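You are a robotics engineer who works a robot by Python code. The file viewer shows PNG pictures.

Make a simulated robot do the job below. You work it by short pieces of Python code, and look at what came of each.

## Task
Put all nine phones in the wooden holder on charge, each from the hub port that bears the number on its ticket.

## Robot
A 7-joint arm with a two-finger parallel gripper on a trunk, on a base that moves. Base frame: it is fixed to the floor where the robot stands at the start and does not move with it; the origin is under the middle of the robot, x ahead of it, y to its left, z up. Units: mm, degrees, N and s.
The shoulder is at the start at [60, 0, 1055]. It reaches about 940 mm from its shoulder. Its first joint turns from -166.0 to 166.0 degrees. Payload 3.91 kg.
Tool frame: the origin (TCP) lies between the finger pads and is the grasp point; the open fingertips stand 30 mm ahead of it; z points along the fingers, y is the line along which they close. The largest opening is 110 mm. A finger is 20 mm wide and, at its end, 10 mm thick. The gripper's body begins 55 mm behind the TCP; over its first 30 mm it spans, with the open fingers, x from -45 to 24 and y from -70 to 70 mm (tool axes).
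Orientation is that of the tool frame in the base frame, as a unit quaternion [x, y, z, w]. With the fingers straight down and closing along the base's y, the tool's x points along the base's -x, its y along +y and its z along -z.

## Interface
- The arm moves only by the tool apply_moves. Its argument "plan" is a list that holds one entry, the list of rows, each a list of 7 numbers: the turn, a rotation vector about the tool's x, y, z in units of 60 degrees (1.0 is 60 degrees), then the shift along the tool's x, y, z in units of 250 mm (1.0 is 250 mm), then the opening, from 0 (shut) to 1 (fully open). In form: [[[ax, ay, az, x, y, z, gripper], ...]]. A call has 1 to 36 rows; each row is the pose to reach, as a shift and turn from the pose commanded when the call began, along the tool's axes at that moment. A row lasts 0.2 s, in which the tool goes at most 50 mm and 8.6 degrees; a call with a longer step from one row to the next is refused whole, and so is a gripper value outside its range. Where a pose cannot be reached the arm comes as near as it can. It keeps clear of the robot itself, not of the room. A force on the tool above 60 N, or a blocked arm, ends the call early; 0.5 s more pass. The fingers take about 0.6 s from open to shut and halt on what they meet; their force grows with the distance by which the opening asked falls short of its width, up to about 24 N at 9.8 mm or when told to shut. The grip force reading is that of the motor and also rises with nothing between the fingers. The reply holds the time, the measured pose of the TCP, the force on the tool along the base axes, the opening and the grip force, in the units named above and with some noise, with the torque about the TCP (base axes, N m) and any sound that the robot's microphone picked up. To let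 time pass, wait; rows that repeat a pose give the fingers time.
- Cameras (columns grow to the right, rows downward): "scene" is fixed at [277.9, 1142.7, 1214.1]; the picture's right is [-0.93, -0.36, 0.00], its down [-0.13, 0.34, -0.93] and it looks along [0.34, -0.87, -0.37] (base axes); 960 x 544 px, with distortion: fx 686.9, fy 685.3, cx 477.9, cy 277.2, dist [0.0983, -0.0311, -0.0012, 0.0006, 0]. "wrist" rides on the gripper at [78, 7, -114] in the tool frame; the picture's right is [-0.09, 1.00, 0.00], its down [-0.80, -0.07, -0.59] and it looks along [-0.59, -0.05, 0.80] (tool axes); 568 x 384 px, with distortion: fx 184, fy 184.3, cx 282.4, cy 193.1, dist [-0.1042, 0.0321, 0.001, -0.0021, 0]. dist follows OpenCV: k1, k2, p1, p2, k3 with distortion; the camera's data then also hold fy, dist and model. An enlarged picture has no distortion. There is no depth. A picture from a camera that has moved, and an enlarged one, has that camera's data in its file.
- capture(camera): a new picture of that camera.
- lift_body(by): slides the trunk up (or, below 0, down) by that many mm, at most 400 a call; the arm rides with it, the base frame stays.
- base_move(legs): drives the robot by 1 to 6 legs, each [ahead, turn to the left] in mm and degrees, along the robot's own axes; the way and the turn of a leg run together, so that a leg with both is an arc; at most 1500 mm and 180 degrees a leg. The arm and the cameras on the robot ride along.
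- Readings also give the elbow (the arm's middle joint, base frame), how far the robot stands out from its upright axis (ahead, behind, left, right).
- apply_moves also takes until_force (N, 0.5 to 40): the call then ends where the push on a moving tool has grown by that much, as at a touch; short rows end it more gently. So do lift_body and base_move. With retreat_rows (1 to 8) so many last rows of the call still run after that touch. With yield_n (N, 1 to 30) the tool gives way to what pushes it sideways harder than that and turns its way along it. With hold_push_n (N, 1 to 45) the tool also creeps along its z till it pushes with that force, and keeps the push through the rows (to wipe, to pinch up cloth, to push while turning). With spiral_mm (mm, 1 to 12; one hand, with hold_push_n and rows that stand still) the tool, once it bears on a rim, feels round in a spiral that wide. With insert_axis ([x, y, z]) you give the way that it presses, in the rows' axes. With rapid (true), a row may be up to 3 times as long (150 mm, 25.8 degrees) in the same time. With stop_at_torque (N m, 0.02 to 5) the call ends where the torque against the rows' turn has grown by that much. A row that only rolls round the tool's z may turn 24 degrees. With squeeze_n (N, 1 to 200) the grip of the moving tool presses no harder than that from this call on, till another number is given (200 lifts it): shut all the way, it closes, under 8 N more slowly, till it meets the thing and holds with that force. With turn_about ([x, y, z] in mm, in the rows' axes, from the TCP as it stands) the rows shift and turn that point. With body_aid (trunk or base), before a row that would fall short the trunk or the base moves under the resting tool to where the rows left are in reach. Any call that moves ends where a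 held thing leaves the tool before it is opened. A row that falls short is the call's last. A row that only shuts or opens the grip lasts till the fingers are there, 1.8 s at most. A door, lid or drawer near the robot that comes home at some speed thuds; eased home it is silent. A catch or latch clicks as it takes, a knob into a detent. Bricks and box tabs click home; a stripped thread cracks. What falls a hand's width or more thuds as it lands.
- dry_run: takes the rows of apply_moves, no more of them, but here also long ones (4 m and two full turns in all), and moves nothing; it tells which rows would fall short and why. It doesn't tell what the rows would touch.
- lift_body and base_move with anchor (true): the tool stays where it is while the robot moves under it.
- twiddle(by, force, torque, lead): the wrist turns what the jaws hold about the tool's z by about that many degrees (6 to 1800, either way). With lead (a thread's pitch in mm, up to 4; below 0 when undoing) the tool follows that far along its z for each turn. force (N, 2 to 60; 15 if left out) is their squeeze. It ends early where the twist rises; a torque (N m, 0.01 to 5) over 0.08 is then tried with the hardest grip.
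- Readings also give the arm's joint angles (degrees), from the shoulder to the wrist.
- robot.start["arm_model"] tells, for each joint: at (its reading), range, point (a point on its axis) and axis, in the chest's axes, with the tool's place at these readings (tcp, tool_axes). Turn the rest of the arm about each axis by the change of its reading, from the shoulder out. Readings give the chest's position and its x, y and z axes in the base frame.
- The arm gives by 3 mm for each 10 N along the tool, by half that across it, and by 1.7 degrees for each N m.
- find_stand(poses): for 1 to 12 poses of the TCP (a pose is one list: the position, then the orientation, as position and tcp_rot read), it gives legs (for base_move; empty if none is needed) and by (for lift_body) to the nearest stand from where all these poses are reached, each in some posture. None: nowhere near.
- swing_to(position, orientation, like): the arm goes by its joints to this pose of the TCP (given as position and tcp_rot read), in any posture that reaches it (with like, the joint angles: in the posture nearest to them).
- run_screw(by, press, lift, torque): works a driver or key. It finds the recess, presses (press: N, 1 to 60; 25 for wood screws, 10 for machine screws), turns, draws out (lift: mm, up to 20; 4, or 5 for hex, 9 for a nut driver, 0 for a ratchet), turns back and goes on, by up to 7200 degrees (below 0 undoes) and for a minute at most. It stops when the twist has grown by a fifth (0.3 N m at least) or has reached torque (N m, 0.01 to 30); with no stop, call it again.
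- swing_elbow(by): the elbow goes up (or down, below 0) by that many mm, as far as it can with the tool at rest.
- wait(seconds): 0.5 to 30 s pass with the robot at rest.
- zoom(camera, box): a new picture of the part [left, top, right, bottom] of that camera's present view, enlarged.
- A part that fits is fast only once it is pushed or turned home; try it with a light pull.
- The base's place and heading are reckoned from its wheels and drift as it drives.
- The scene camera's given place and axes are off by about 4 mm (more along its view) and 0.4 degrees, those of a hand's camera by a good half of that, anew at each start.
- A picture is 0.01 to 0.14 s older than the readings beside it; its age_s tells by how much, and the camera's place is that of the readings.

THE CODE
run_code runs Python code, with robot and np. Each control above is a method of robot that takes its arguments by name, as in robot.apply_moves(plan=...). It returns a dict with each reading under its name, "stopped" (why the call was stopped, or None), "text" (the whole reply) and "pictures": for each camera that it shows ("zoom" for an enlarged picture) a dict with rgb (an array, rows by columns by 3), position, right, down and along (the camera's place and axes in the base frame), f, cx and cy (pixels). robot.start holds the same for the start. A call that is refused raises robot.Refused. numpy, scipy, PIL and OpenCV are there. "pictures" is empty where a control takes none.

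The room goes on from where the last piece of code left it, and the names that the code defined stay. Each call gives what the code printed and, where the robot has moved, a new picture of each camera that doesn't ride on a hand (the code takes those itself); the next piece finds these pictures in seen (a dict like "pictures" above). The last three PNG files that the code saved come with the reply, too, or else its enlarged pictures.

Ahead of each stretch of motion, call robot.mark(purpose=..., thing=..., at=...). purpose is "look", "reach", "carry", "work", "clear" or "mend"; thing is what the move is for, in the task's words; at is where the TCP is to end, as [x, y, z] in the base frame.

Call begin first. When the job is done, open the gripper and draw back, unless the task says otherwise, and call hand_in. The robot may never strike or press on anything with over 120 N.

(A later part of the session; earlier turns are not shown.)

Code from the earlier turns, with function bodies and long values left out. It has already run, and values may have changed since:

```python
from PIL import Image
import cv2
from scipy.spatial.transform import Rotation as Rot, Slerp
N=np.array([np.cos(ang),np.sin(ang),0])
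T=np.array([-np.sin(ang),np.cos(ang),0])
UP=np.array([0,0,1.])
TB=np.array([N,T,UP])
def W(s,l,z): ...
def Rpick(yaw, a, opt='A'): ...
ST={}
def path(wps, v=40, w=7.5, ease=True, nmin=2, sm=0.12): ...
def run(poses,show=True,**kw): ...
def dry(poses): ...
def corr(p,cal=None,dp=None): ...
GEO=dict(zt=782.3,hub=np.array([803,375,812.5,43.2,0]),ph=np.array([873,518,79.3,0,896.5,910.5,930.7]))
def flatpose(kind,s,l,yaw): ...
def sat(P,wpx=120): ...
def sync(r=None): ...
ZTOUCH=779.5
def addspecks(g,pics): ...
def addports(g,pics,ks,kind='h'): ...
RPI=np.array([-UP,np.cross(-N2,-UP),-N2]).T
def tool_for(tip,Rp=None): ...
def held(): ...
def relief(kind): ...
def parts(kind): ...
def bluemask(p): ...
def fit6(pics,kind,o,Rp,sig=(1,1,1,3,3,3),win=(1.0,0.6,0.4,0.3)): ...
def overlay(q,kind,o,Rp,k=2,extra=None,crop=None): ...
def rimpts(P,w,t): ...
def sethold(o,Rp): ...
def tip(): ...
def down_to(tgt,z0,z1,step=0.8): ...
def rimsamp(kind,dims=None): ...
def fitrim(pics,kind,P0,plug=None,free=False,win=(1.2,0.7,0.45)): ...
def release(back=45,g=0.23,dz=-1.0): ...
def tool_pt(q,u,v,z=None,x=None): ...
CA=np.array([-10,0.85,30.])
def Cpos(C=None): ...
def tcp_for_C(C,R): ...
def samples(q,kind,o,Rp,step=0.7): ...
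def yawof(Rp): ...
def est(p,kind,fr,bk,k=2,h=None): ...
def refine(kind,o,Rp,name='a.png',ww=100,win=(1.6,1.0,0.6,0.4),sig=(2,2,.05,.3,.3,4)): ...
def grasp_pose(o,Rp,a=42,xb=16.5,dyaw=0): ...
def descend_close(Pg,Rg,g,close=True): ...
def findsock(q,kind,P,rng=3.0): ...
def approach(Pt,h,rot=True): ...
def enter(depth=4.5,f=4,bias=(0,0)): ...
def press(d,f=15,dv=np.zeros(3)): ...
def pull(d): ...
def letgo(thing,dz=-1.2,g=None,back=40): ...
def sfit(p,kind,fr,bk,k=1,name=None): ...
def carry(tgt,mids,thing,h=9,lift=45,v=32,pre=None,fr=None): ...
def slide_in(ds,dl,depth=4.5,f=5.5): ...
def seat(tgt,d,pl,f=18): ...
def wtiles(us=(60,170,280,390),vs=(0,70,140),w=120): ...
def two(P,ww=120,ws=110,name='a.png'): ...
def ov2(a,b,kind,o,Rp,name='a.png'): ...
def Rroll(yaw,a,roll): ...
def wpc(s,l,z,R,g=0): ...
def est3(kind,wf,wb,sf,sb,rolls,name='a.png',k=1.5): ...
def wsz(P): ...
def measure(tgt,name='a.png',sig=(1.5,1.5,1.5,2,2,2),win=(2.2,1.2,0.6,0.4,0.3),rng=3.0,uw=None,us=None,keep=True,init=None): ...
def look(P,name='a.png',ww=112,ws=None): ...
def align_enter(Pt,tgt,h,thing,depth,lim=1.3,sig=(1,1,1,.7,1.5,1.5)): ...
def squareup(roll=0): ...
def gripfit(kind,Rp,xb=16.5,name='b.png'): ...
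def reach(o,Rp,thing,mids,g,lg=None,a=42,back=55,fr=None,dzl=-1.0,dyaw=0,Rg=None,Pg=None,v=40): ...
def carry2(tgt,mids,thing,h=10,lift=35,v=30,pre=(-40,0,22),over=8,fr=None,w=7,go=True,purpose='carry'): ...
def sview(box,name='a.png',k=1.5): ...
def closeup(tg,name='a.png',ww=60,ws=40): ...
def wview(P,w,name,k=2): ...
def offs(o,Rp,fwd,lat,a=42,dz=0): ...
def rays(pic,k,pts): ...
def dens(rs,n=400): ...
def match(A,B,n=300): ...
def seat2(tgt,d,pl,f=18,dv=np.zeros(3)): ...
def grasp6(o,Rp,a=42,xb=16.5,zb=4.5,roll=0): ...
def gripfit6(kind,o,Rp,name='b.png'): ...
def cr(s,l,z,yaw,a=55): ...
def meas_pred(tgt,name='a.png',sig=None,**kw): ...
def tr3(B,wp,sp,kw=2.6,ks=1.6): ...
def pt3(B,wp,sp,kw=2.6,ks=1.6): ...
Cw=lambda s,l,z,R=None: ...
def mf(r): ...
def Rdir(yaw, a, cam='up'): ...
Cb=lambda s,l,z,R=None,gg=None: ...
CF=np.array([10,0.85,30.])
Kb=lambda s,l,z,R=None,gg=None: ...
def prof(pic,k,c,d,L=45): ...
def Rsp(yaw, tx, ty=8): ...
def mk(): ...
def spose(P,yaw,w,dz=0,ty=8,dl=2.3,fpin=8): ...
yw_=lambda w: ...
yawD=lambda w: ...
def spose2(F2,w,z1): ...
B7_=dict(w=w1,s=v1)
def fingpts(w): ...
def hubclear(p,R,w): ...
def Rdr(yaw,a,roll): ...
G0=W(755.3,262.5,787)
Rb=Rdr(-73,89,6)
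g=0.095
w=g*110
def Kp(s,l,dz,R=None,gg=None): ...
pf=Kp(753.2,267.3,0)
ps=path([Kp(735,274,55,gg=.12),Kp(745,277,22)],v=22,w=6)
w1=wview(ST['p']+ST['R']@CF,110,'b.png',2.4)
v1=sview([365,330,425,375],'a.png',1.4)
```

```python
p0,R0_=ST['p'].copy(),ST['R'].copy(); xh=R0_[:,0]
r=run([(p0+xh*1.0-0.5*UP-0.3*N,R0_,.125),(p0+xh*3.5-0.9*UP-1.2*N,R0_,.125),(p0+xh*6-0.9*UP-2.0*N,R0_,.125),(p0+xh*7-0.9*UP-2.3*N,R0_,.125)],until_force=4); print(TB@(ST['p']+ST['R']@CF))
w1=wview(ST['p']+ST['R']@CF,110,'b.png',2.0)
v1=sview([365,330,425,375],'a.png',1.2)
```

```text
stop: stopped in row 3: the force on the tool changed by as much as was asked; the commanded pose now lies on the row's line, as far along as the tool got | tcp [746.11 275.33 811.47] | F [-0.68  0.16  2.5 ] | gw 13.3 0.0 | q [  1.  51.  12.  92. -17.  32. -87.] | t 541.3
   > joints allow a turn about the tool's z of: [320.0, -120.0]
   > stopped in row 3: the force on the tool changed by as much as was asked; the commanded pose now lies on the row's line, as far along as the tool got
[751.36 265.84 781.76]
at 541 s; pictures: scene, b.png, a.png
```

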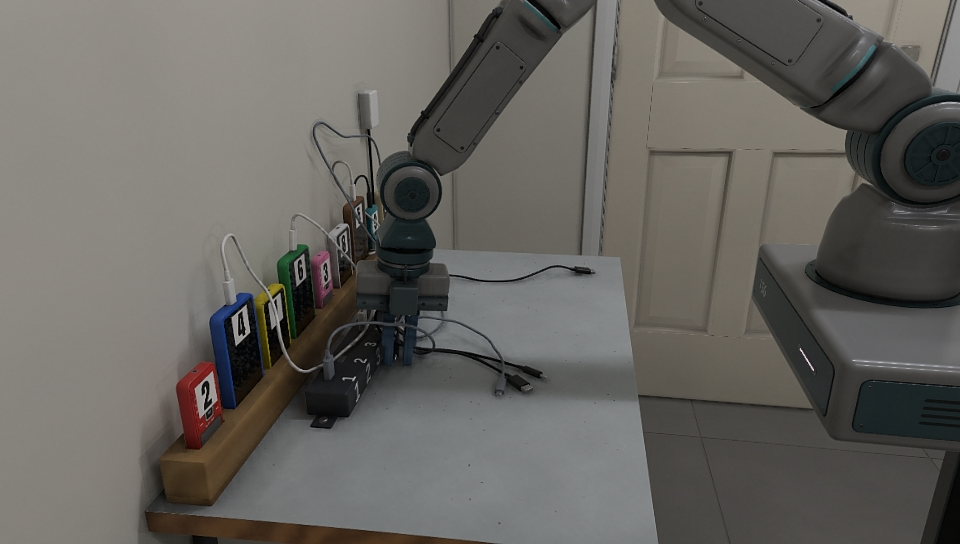

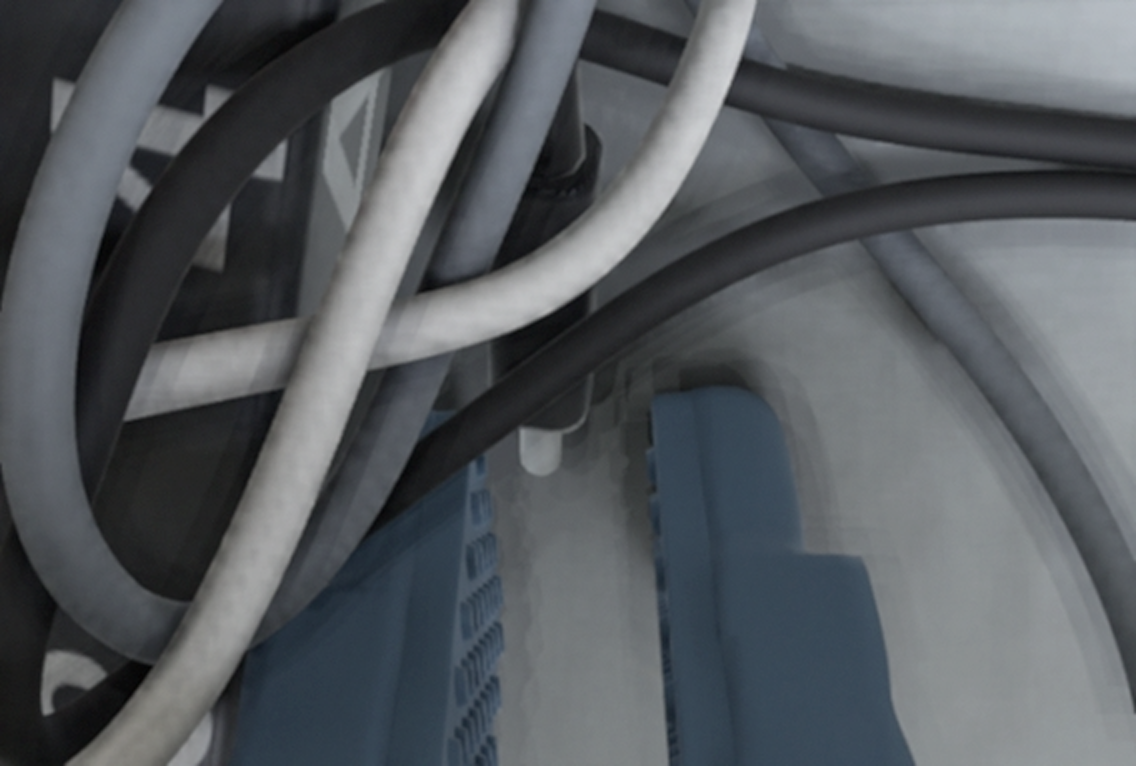

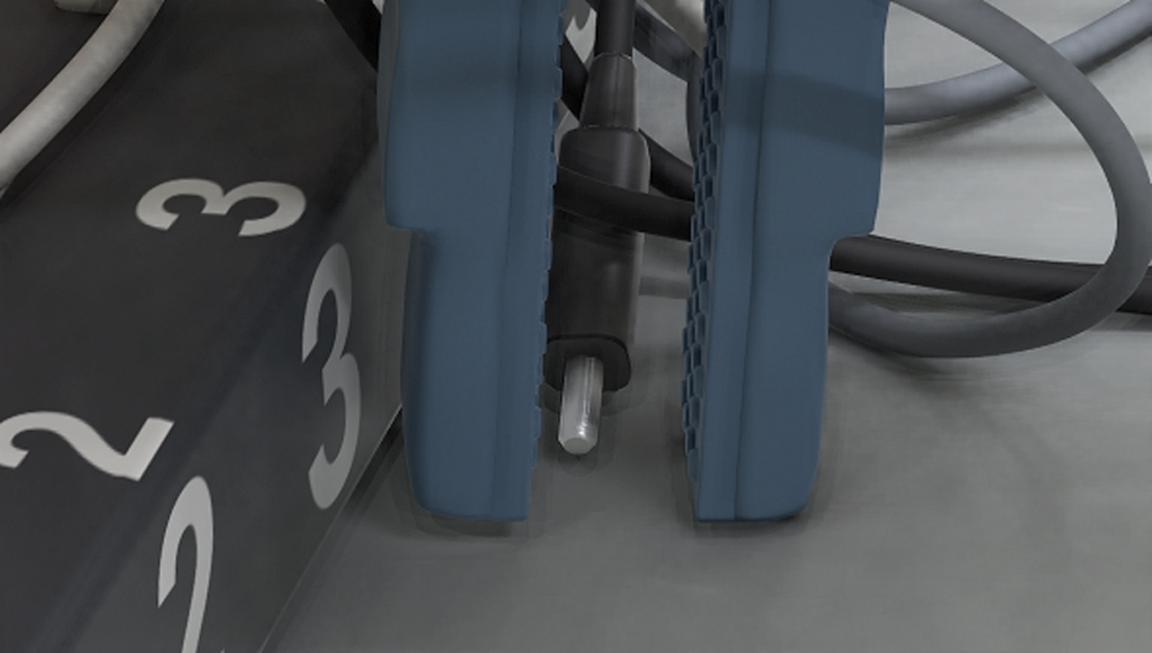

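```python
p0,R0_=ST['p'].copy(),ST['R'].copy(); xh=R0_[:,0]
r=run([(p0+xh*1.5+1.2*UP-0.3*N,R0_,.125),(p0+xh*4+1.4*UP-0.8*N,R0_,.125),(p0+xh*6.5+1.4*UP-1.3*N,R0_,.125),(p0+xh*6.5+1.4*UP-1.3*N,R0_,.125)],until_force=5); print(TB@(ST['p']+ST['R']@CF))
w0_=wview(ST['p']+ST['R']@CF,110,'c.png',1.6)
r=run([(ST['p'],ST['R'],0)]*2)
w1=wview(ST['p']+ST['R']@CF,110,'b.png',1.6)
v1=sview([365,330,425,375],'a.png',1.2)
```

```text
stop: None | tcp [747.1  268.98 811.45] | F [0.72 0.45 0.3 ] | gw 13.4 0.0 | q [  2.  51.  12.  92. -17.  32. -88.] | t 542.3
   > joints allow a turn about the tool's z of: [320.0, -110.0]
[752.35 259.51 781.72]
stop: None | tcp [747.37 270.62 811.86] | F [-0.53 -0.49  0.5 ] | gw 2.3 23.6 | q [  2.  51.  12.  92. -17.  32. -88.] | t 543.1
   > mean force: [-0.04, -0.21, 0.82]
   > joints allow a turn about the tool's z of: [320.0, -110.0]
at 543 s; pictures: scene, c.png, b.png, a.png
```

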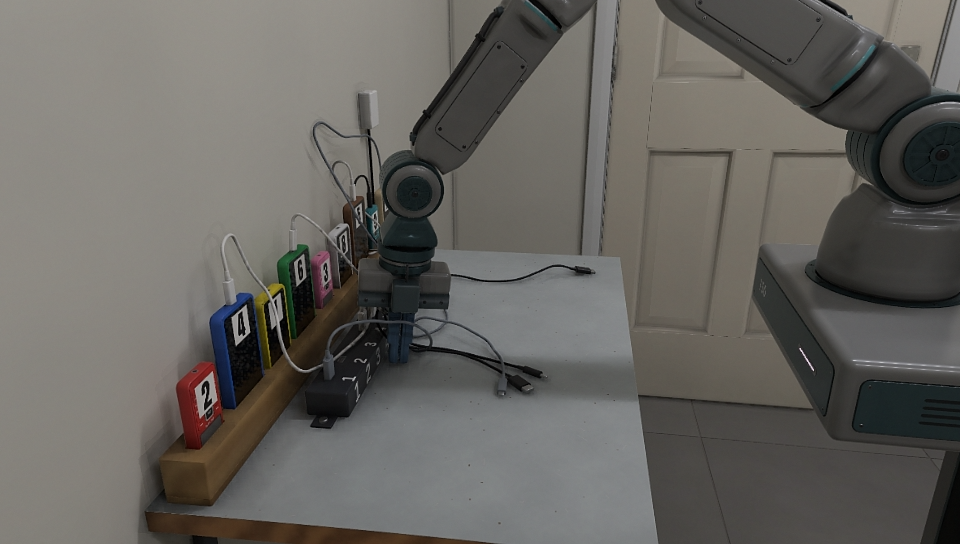

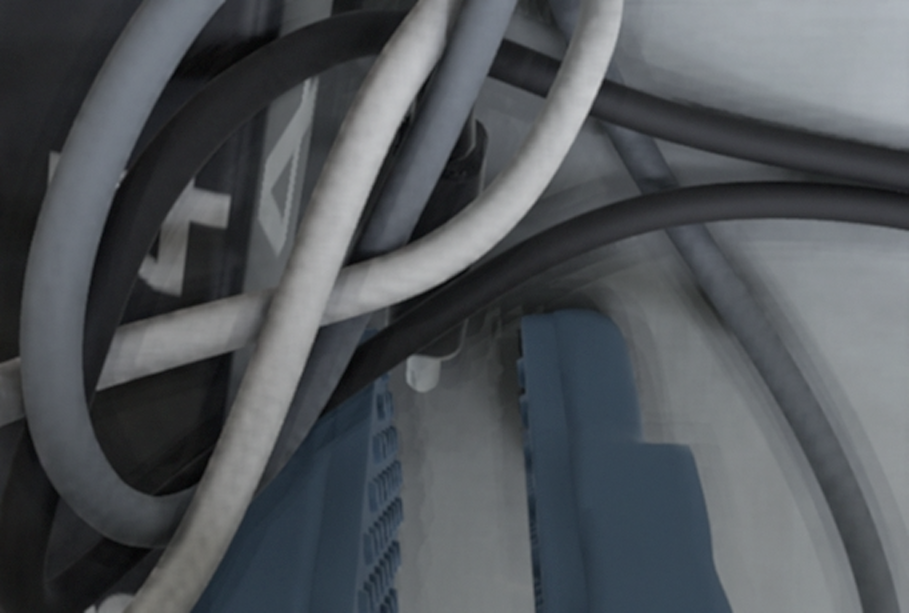

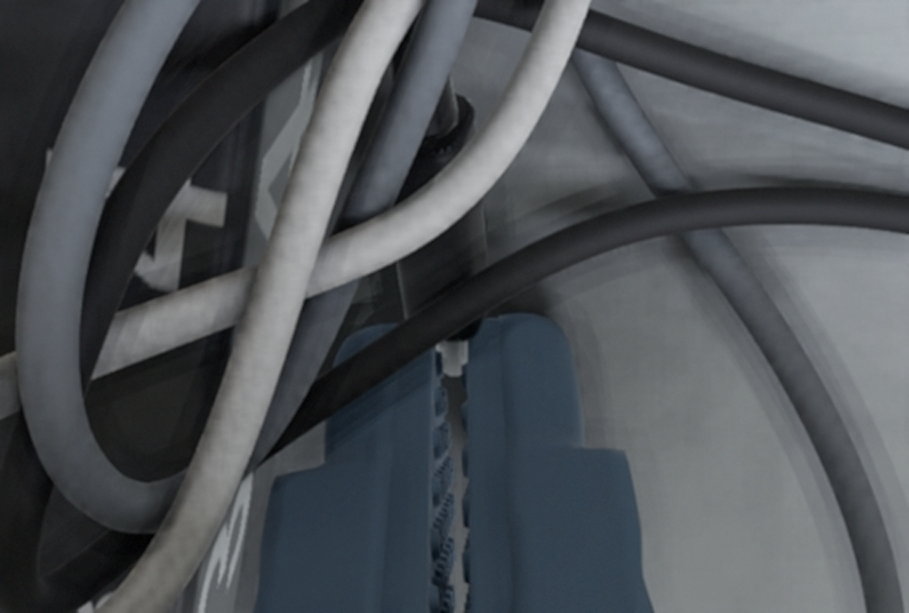

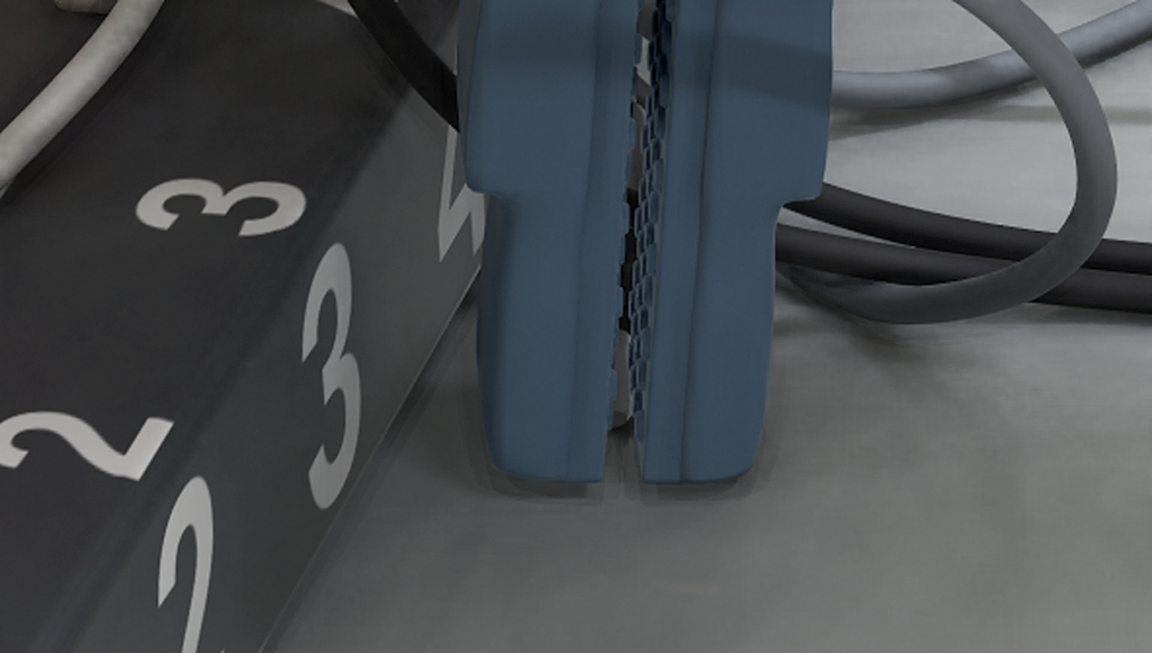

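```python
def Kq(s,l,z,yaw,a,roll=4):
    R=Rdr(yaw,a,roll); return W(s,l,z)-R@CF,R,0
robot.mark(purpose='work',thing='black cable barrel plug (draw its lead through the bunch)',at=Kq(680,600,860,-75,60)[0].tolist())
r=run(path([Kq(748,263,795,-73,87,6),Kq(742,268,825,-73,78,6),Kq(734,284,858,-73,66),Kq(724,325,876,-73,58),Kq(714,372,878,-73,58)],v=20,w=6),until_force=2.5); print(TB@(ST['p']+ST['R']@CF),ST['gw'])
v1=sview([300,250,500,400],'a.png',1.6)
w1=wview(W(750,270,830),230,'b.png',2.4)
```

```text
stop: None | tcp [709.56 395.59 897.81] | F [ 0.16 -1.06 -0.5 ] | gw 2.2 23.8 | q [-36.  47.  -8.  88. -32.  54. -54.] | t 550.5
   > joints allow a turn about the tool's z of: [290.0, -130.0]
[717.02 372.43 877.59] 2.2
at 551 s; pictures: scene, a.png, b.png
```

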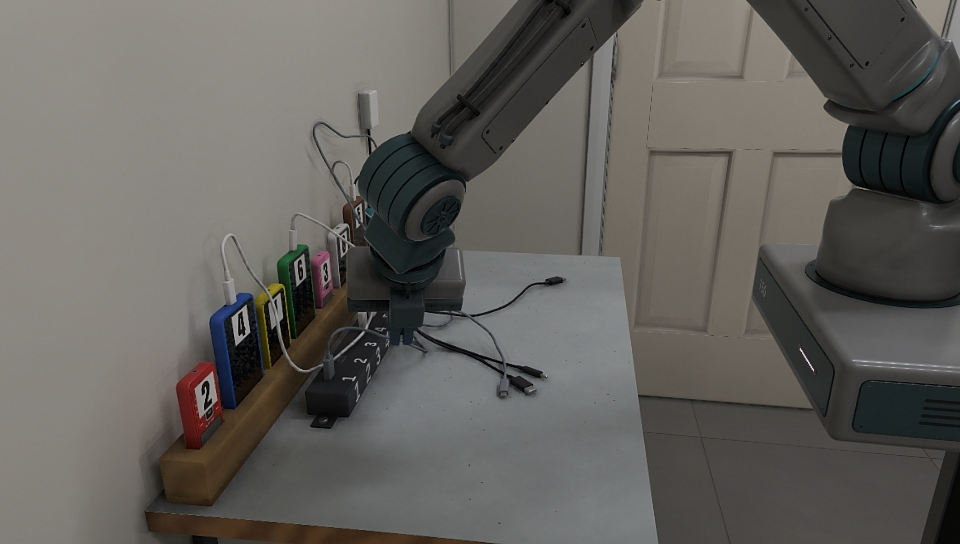

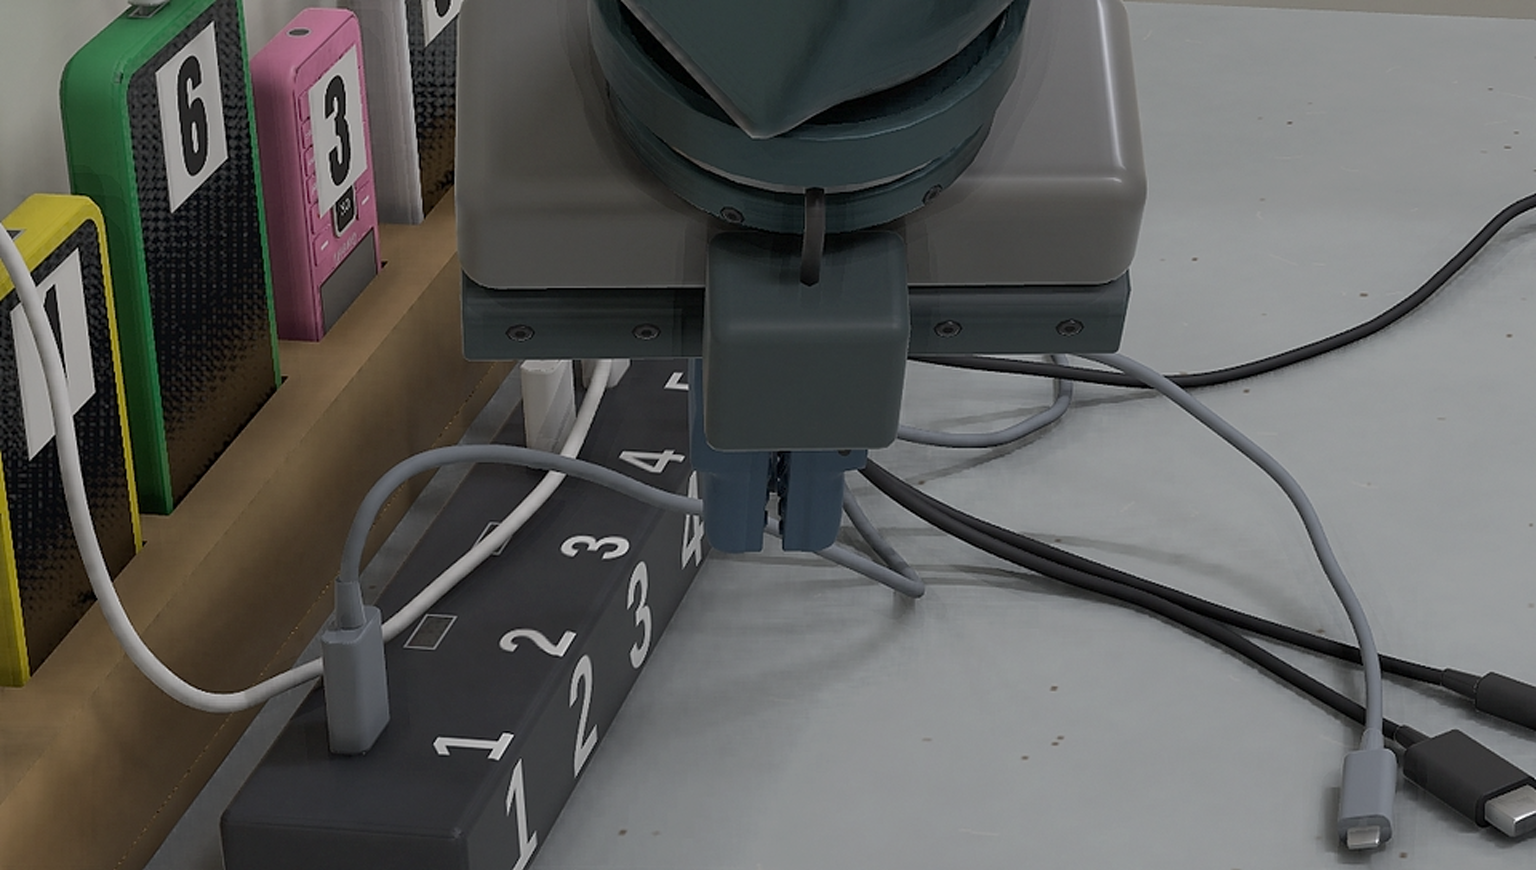

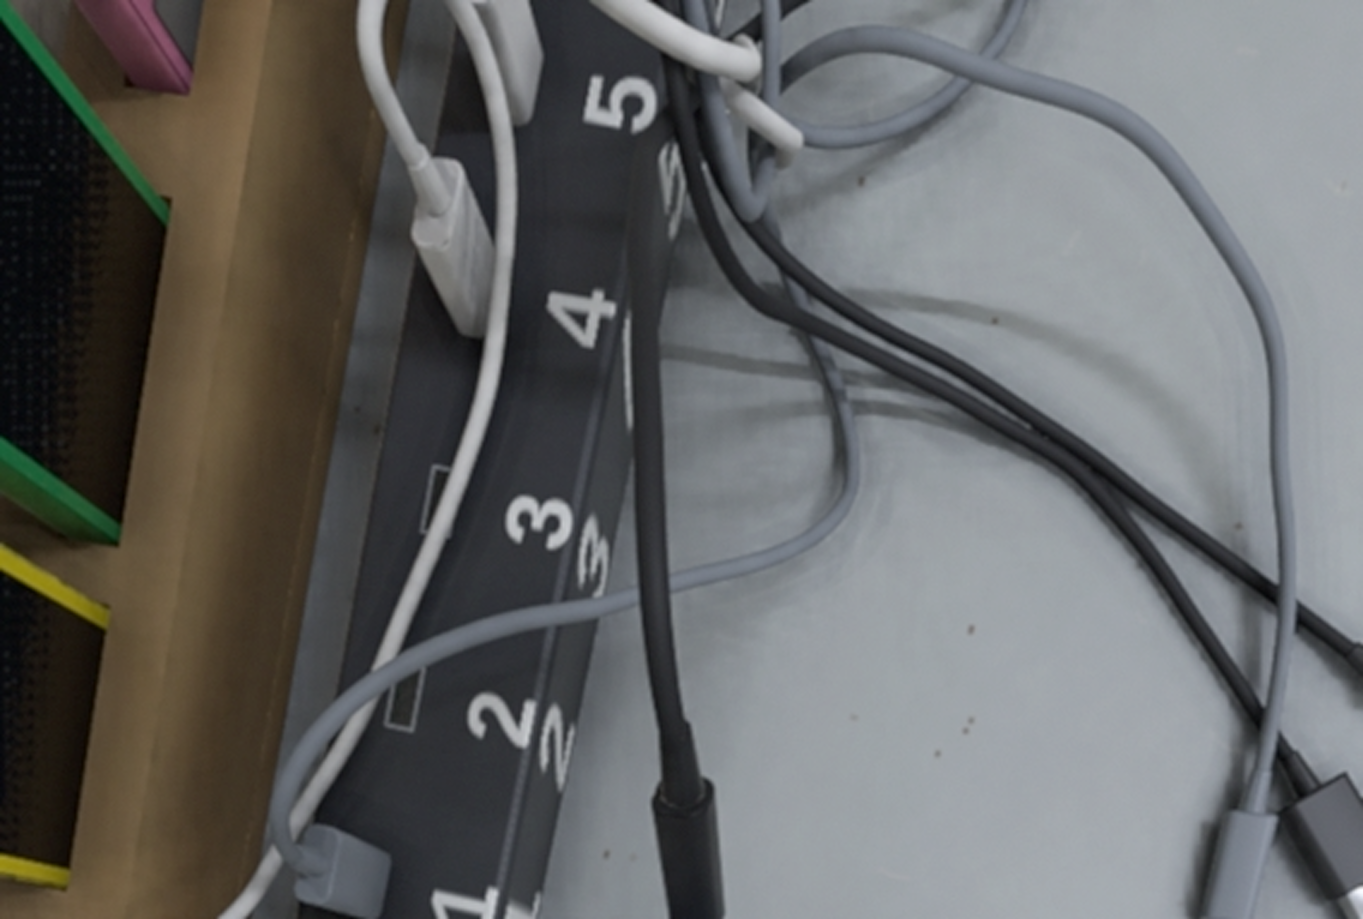

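```python
r=run(path([Kq(700,440,865,-75,60),Kq(685,505,835,-76,64),Kq(674,548,812,-77,70)],v=24,w=6),until_force=2.5); print(TB@(ST['p']+ST['R']@CF),ST['gw'])
v1=sview([340,240,560,400],'a.png',1.6)
c=robot.capture(camera='wrist'); Image.fromarray(cv2.resize(c['pictures']['wrist']['rgb'],None,fx=2,fy=2)).save('b.png')
```

```text
stop: None | tcp [667.14 565.45 836.34] | F [-0.95  0.32 -0.3 ] | gw 2.2 24.1 | q [-43.  58.   0.  73. -23.  58. -46.] | t 558.4
   > joints allow a turn about the tool's z of: [260.0, -140.0]
[672.51 546.47 811.6 ] 2.2
at 559 s; pictures: scene, a.png, b.png
```

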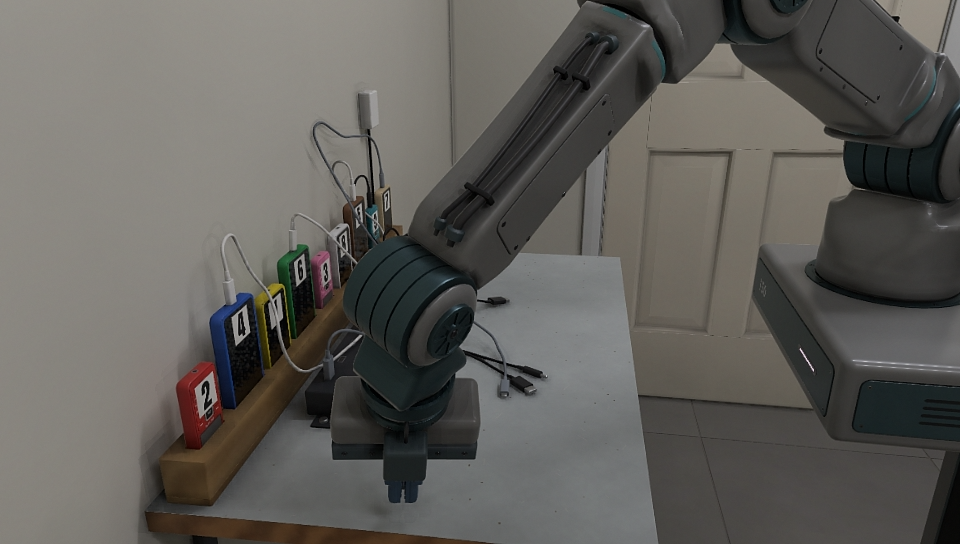

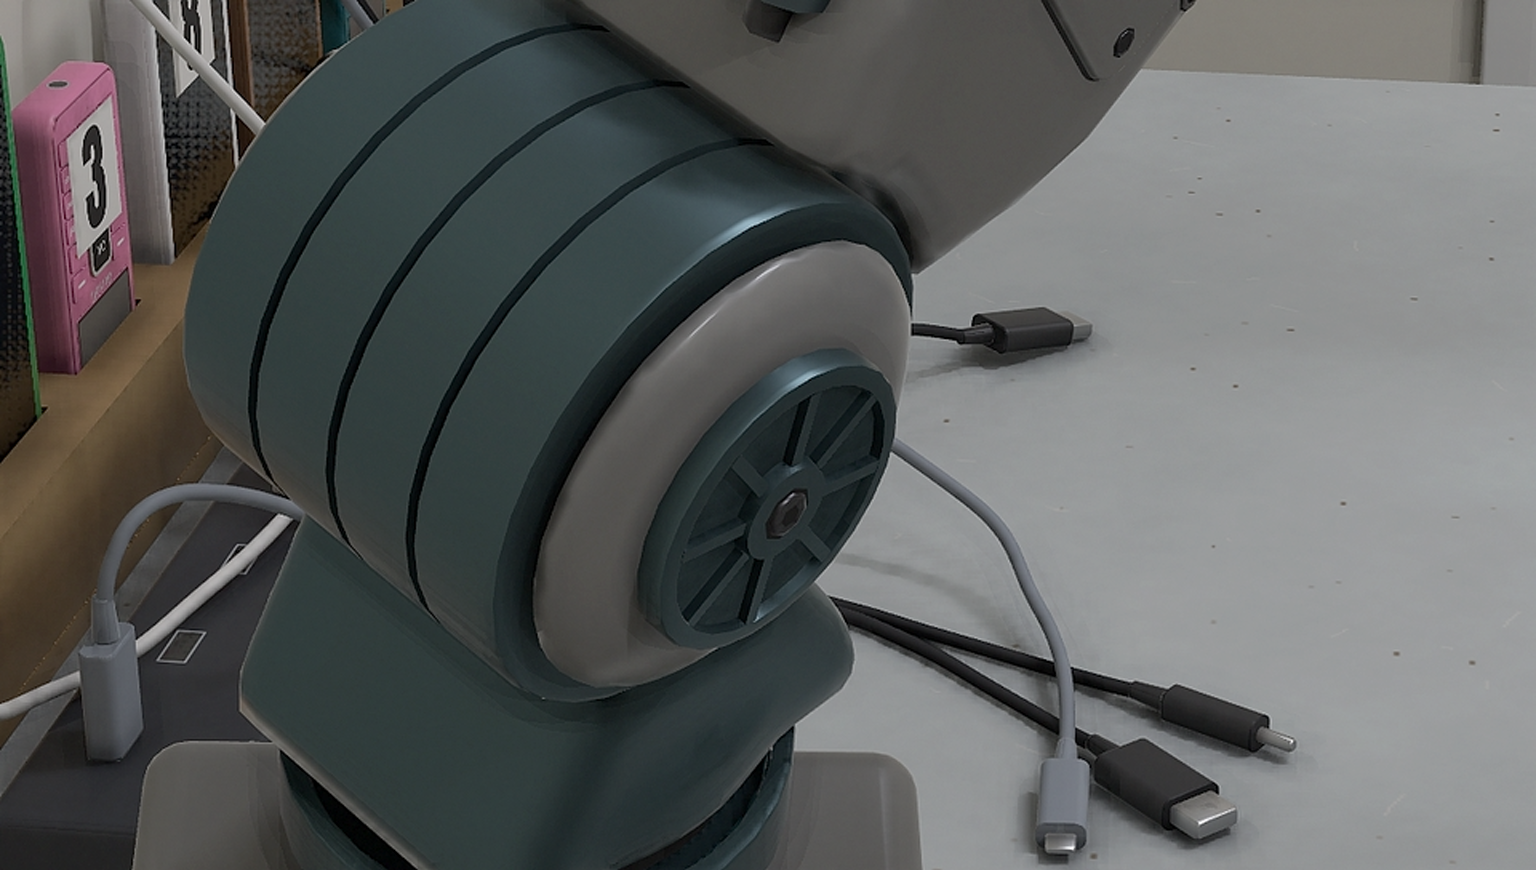

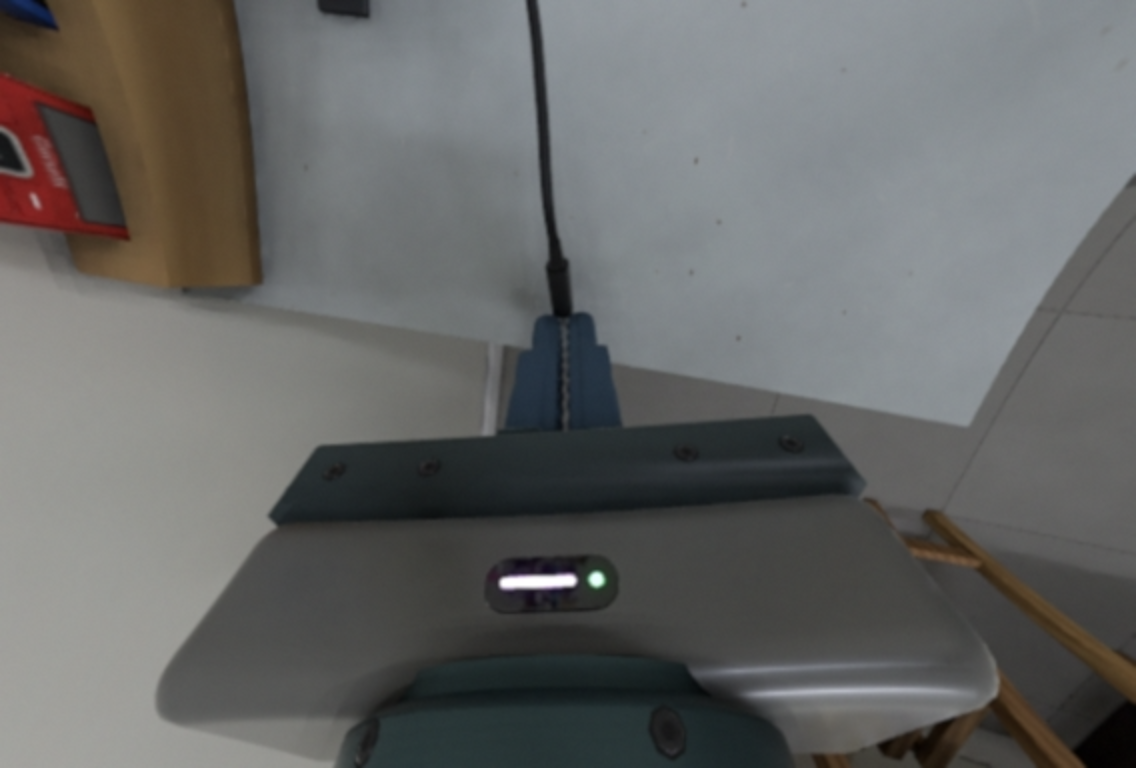

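```python
robot.mark(purpose='carry',thing='black cable barrel plug (set down until the hub ends are in)',at=Kq(640,528,786,-70,75,0)[0].tolist())
r=run(path([Kq(655,540,800,-73,73,2),Kq(641,529,789,-70,75,0),Kq(640,528,786.2,-70,75,0)],v=15,w=5),show=False); print(TB@Cpos())
p0,R0_=ST['p'].copy(),ST['R'].copy()
z_=sview([480,360,560,410],'a.png',1.3); q=corr(z_)
```

```text
[634.02 548.2  782.66]
at 560 s; pictures: scene, a.png
```

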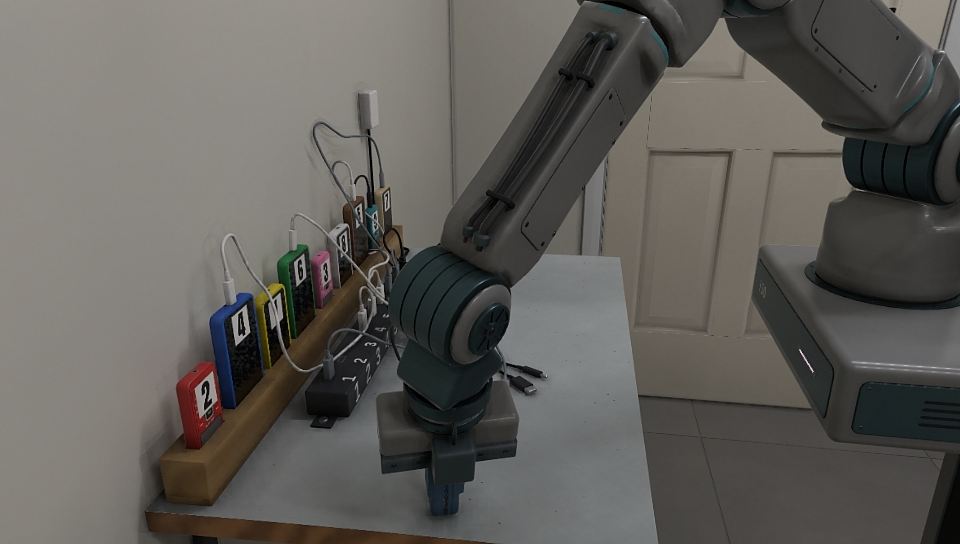

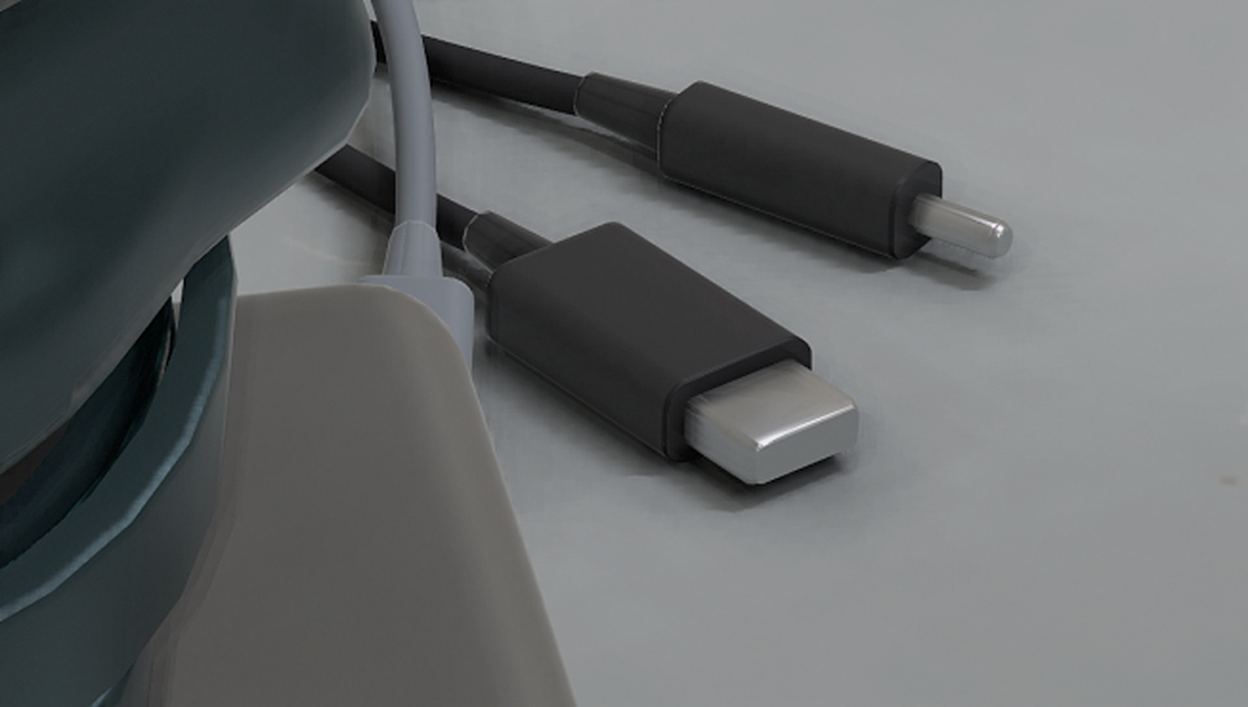

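```python
import inspect
print(TB@ST['p'],ST['q'],ST['g'],ST['gw'])
z=sview([230,190,700,460],'a.png',1.6)
w=robot.capture(camera='wrist')['pictures']['wrist']; Image.fromarray(cv2.resize(w['rgb'],None,fx=2,fy=2,interpolation=cv2.INTER_CUBIC)).save('b.png')
s=robot.capture(camera='scene')['pictures']['scene']; Image.fromarray(s['rgb']).save('c.png')
```

```text
[635.39 546.55 814.22] [-39.6  54.6   2.8  83.4 -21.3  49.3 -53.7] 0.0 2.2
at 560 s; pictures: a.png, b.png, c.png
```

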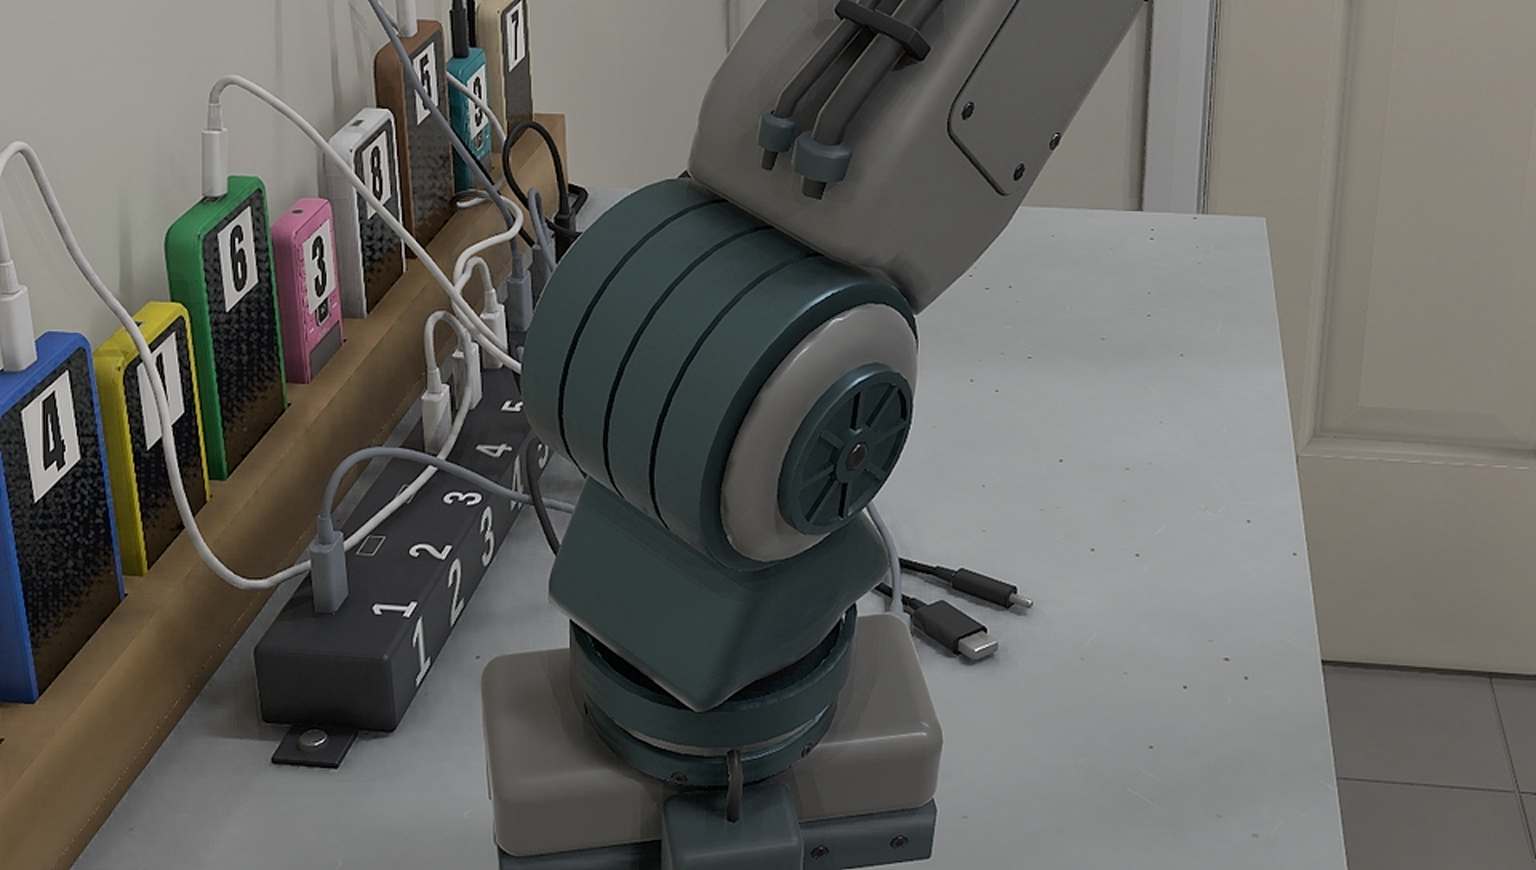

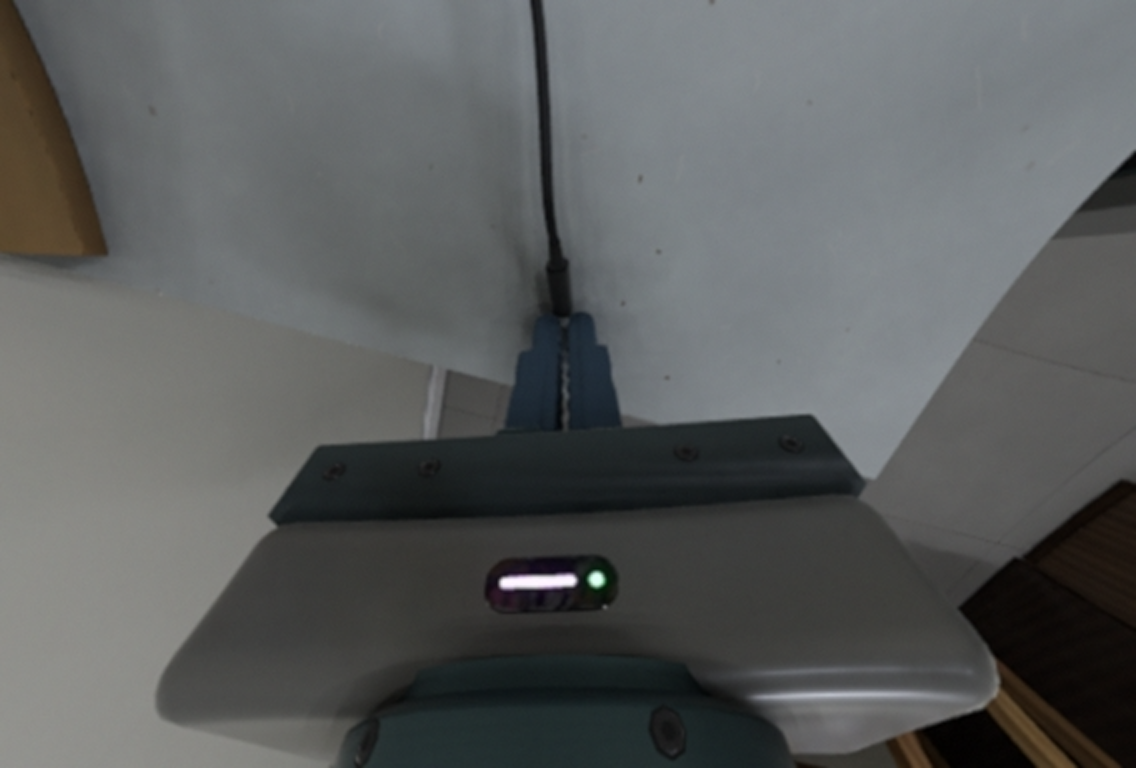

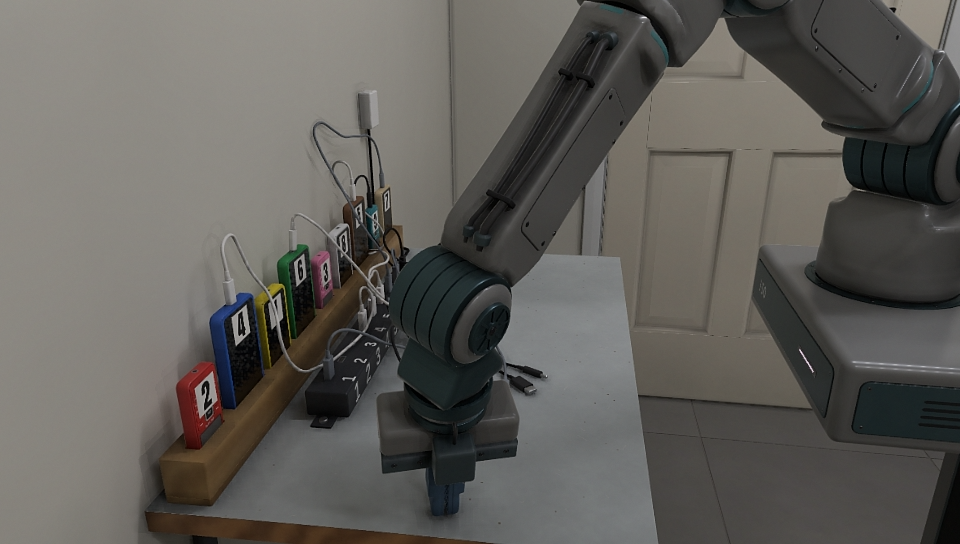

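```python
print(TB@RPI); print(TB@Rpick(180,42)); print(CA,CF,GEO)
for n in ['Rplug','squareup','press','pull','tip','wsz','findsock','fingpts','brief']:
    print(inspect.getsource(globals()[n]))
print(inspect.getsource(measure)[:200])
```

```text
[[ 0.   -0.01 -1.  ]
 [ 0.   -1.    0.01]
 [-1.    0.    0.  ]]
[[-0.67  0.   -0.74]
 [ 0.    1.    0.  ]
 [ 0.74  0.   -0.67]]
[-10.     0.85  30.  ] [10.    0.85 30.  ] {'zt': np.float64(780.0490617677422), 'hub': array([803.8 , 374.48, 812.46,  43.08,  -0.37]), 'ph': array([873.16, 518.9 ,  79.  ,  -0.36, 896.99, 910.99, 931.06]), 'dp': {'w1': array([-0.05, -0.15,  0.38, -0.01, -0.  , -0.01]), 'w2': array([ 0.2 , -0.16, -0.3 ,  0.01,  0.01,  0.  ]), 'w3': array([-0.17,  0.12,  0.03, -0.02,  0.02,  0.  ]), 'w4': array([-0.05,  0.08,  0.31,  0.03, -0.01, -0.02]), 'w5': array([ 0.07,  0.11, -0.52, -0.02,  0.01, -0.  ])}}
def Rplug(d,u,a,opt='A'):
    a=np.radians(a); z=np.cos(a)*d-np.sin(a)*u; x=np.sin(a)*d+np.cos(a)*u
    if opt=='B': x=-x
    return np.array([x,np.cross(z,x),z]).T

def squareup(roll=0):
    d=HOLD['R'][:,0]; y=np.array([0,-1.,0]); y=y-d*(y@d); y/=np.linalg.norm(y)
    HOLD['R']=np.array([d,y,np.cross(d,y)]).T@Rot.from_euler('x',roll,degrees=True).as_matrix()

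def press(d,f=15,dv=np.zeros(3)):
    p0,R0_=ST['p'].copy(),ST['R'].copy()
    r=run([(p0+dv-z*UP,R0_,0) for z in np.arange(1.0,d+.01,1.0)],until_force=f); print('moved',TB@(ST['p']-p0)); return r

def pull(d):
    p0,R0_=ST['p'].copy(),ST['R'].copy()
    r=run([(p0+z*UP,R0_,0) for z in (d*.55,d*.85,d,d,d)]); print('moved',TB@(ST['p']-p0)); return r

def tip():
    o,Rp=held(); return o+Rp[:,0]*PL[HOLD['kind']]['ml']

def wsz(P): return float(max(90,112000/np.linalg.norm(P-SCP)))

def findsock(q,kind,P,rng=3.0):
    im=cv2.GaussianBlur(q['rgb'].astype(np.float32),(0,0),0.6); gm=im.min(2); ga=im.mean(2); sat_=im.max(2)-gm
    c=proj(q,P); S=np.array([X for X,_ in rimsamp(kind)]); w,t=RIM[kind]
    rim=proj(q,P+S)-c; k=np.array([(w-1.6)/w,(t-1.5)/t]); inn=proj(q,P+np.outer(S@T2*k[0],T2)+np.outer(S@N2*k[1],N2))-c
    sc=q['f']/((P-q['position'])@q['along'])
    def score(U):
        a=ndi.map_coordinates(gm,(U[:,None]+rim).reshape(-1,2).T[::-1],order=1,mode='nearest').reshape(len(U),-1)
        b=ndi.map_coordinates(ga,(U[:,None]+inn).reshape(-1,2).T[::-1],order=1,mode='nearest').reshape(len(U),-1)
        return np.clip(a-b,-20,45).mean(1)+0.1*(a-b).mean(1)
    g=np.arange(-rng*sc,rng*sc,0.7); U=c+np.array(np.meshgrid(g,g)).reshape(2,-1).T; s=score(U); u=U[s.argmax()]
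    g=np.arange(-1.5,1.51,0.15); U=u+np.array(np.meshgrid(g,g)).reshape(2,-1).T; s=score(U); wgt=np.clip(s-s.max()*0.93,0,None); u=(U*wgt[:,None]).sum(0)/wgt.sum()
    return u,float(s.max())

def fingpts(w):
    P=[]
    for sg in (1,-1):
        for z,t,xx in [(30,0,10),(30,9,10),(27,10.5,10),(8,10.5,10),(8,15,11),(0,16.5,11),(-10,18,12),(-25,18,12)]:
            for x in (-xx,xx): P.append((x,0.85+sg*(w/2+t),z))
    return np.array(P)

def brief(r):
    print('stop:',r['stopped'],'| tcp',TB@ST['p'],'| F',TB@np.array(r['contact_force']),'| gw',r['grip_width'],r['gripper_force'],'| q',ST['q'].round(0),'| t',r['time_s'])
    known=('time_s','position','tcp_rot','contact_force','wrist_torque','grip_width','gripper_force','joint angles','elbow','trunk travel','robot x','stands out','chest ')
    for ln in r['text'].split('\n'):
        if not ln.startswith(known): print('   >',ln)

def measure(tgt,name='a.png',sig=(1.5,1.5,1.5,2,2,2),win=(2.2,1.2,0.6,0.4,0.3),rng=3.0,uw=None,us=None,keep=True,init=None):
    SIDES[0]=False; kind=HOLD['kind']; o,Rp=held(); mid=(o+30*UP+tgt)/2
at 560 s; pictures: none, as the robot has not moved
```

```python
p0,R0_=ST['p'].copy(),ST['R'].copy()
Rm=Rdir(-140,58); Pm=W(640,330,885)
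def mk(): return path([(ST['p']+45*UP+4*T,R0_,0.14),(W(640,470,885),Rdir(-95,68),0.25),(Pm,Rm,0.25)],v=40)
ps=mk(); dry(ps)
print(TB@(Pm+Rm@np.array([78,7,-114])),TB@(Pm-205*Rm[:,2]))
Pg,Rg=grasp_pose(*flatpose('A',630,90,180))
dry(path([(ST['p']+45*UP+4*T,R0_,0.14),(W(640,470,885),Rdir(-95,68),0.25),(Pm,Rm,0.25),(Pg+55*UP,Rg,.25),(Pg,Rg,.25)]))
```

```text
every row is in reach
[ 631.11  331.67 1023.01] [ 723.22  399.83 1058.85]
every row is in reach
at 560 s; pictures: scene
```

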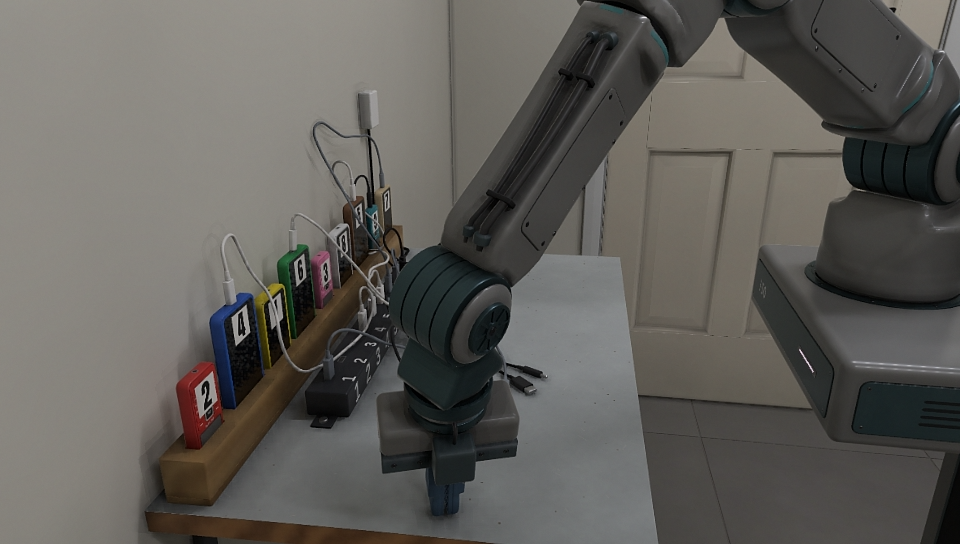

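```python
p0,R0_=ST['p'].copy(),ST['R'].copy()
Rm=Rdir(-110,60); Pm=W(650,350,880)
robot.mark(purpose='clear',thing='black barrel plug',at=(p0+45*UP).tolist())
run([(p0-1.8*UP,R0_,0),(p0-1.8*UP,R0_,0.12)],show=False)
ps=path([(ST['p']+45*UP+4*T,R0_,0.13),(W(642,480,882),Rdir(-85,68),0.25),(Pm,Rm,0.25)],v=40)
robot.mark(purpose='reach',thing='USB plug of a black cable',at=Pm.tolist())
run(ps)
B={}
B['w']=wview(W(700,270,785),250,'a.png',2.6)
B['s']=sview([330,230,600,420],'b.png',1.6)
```

```text
stop: None | tcp [648.95 348.24 878.2 ] | F [0.11 0.49 0.7 ] | gw 27.5 0.1 | q [-31.  47.  -9.  91. -16.  65. -36.] | t 563.1
   > joints allow a turn about the tool's z of: [270.0, -160.0]
at 563 s; pictures: scene, a.png, b.png
```

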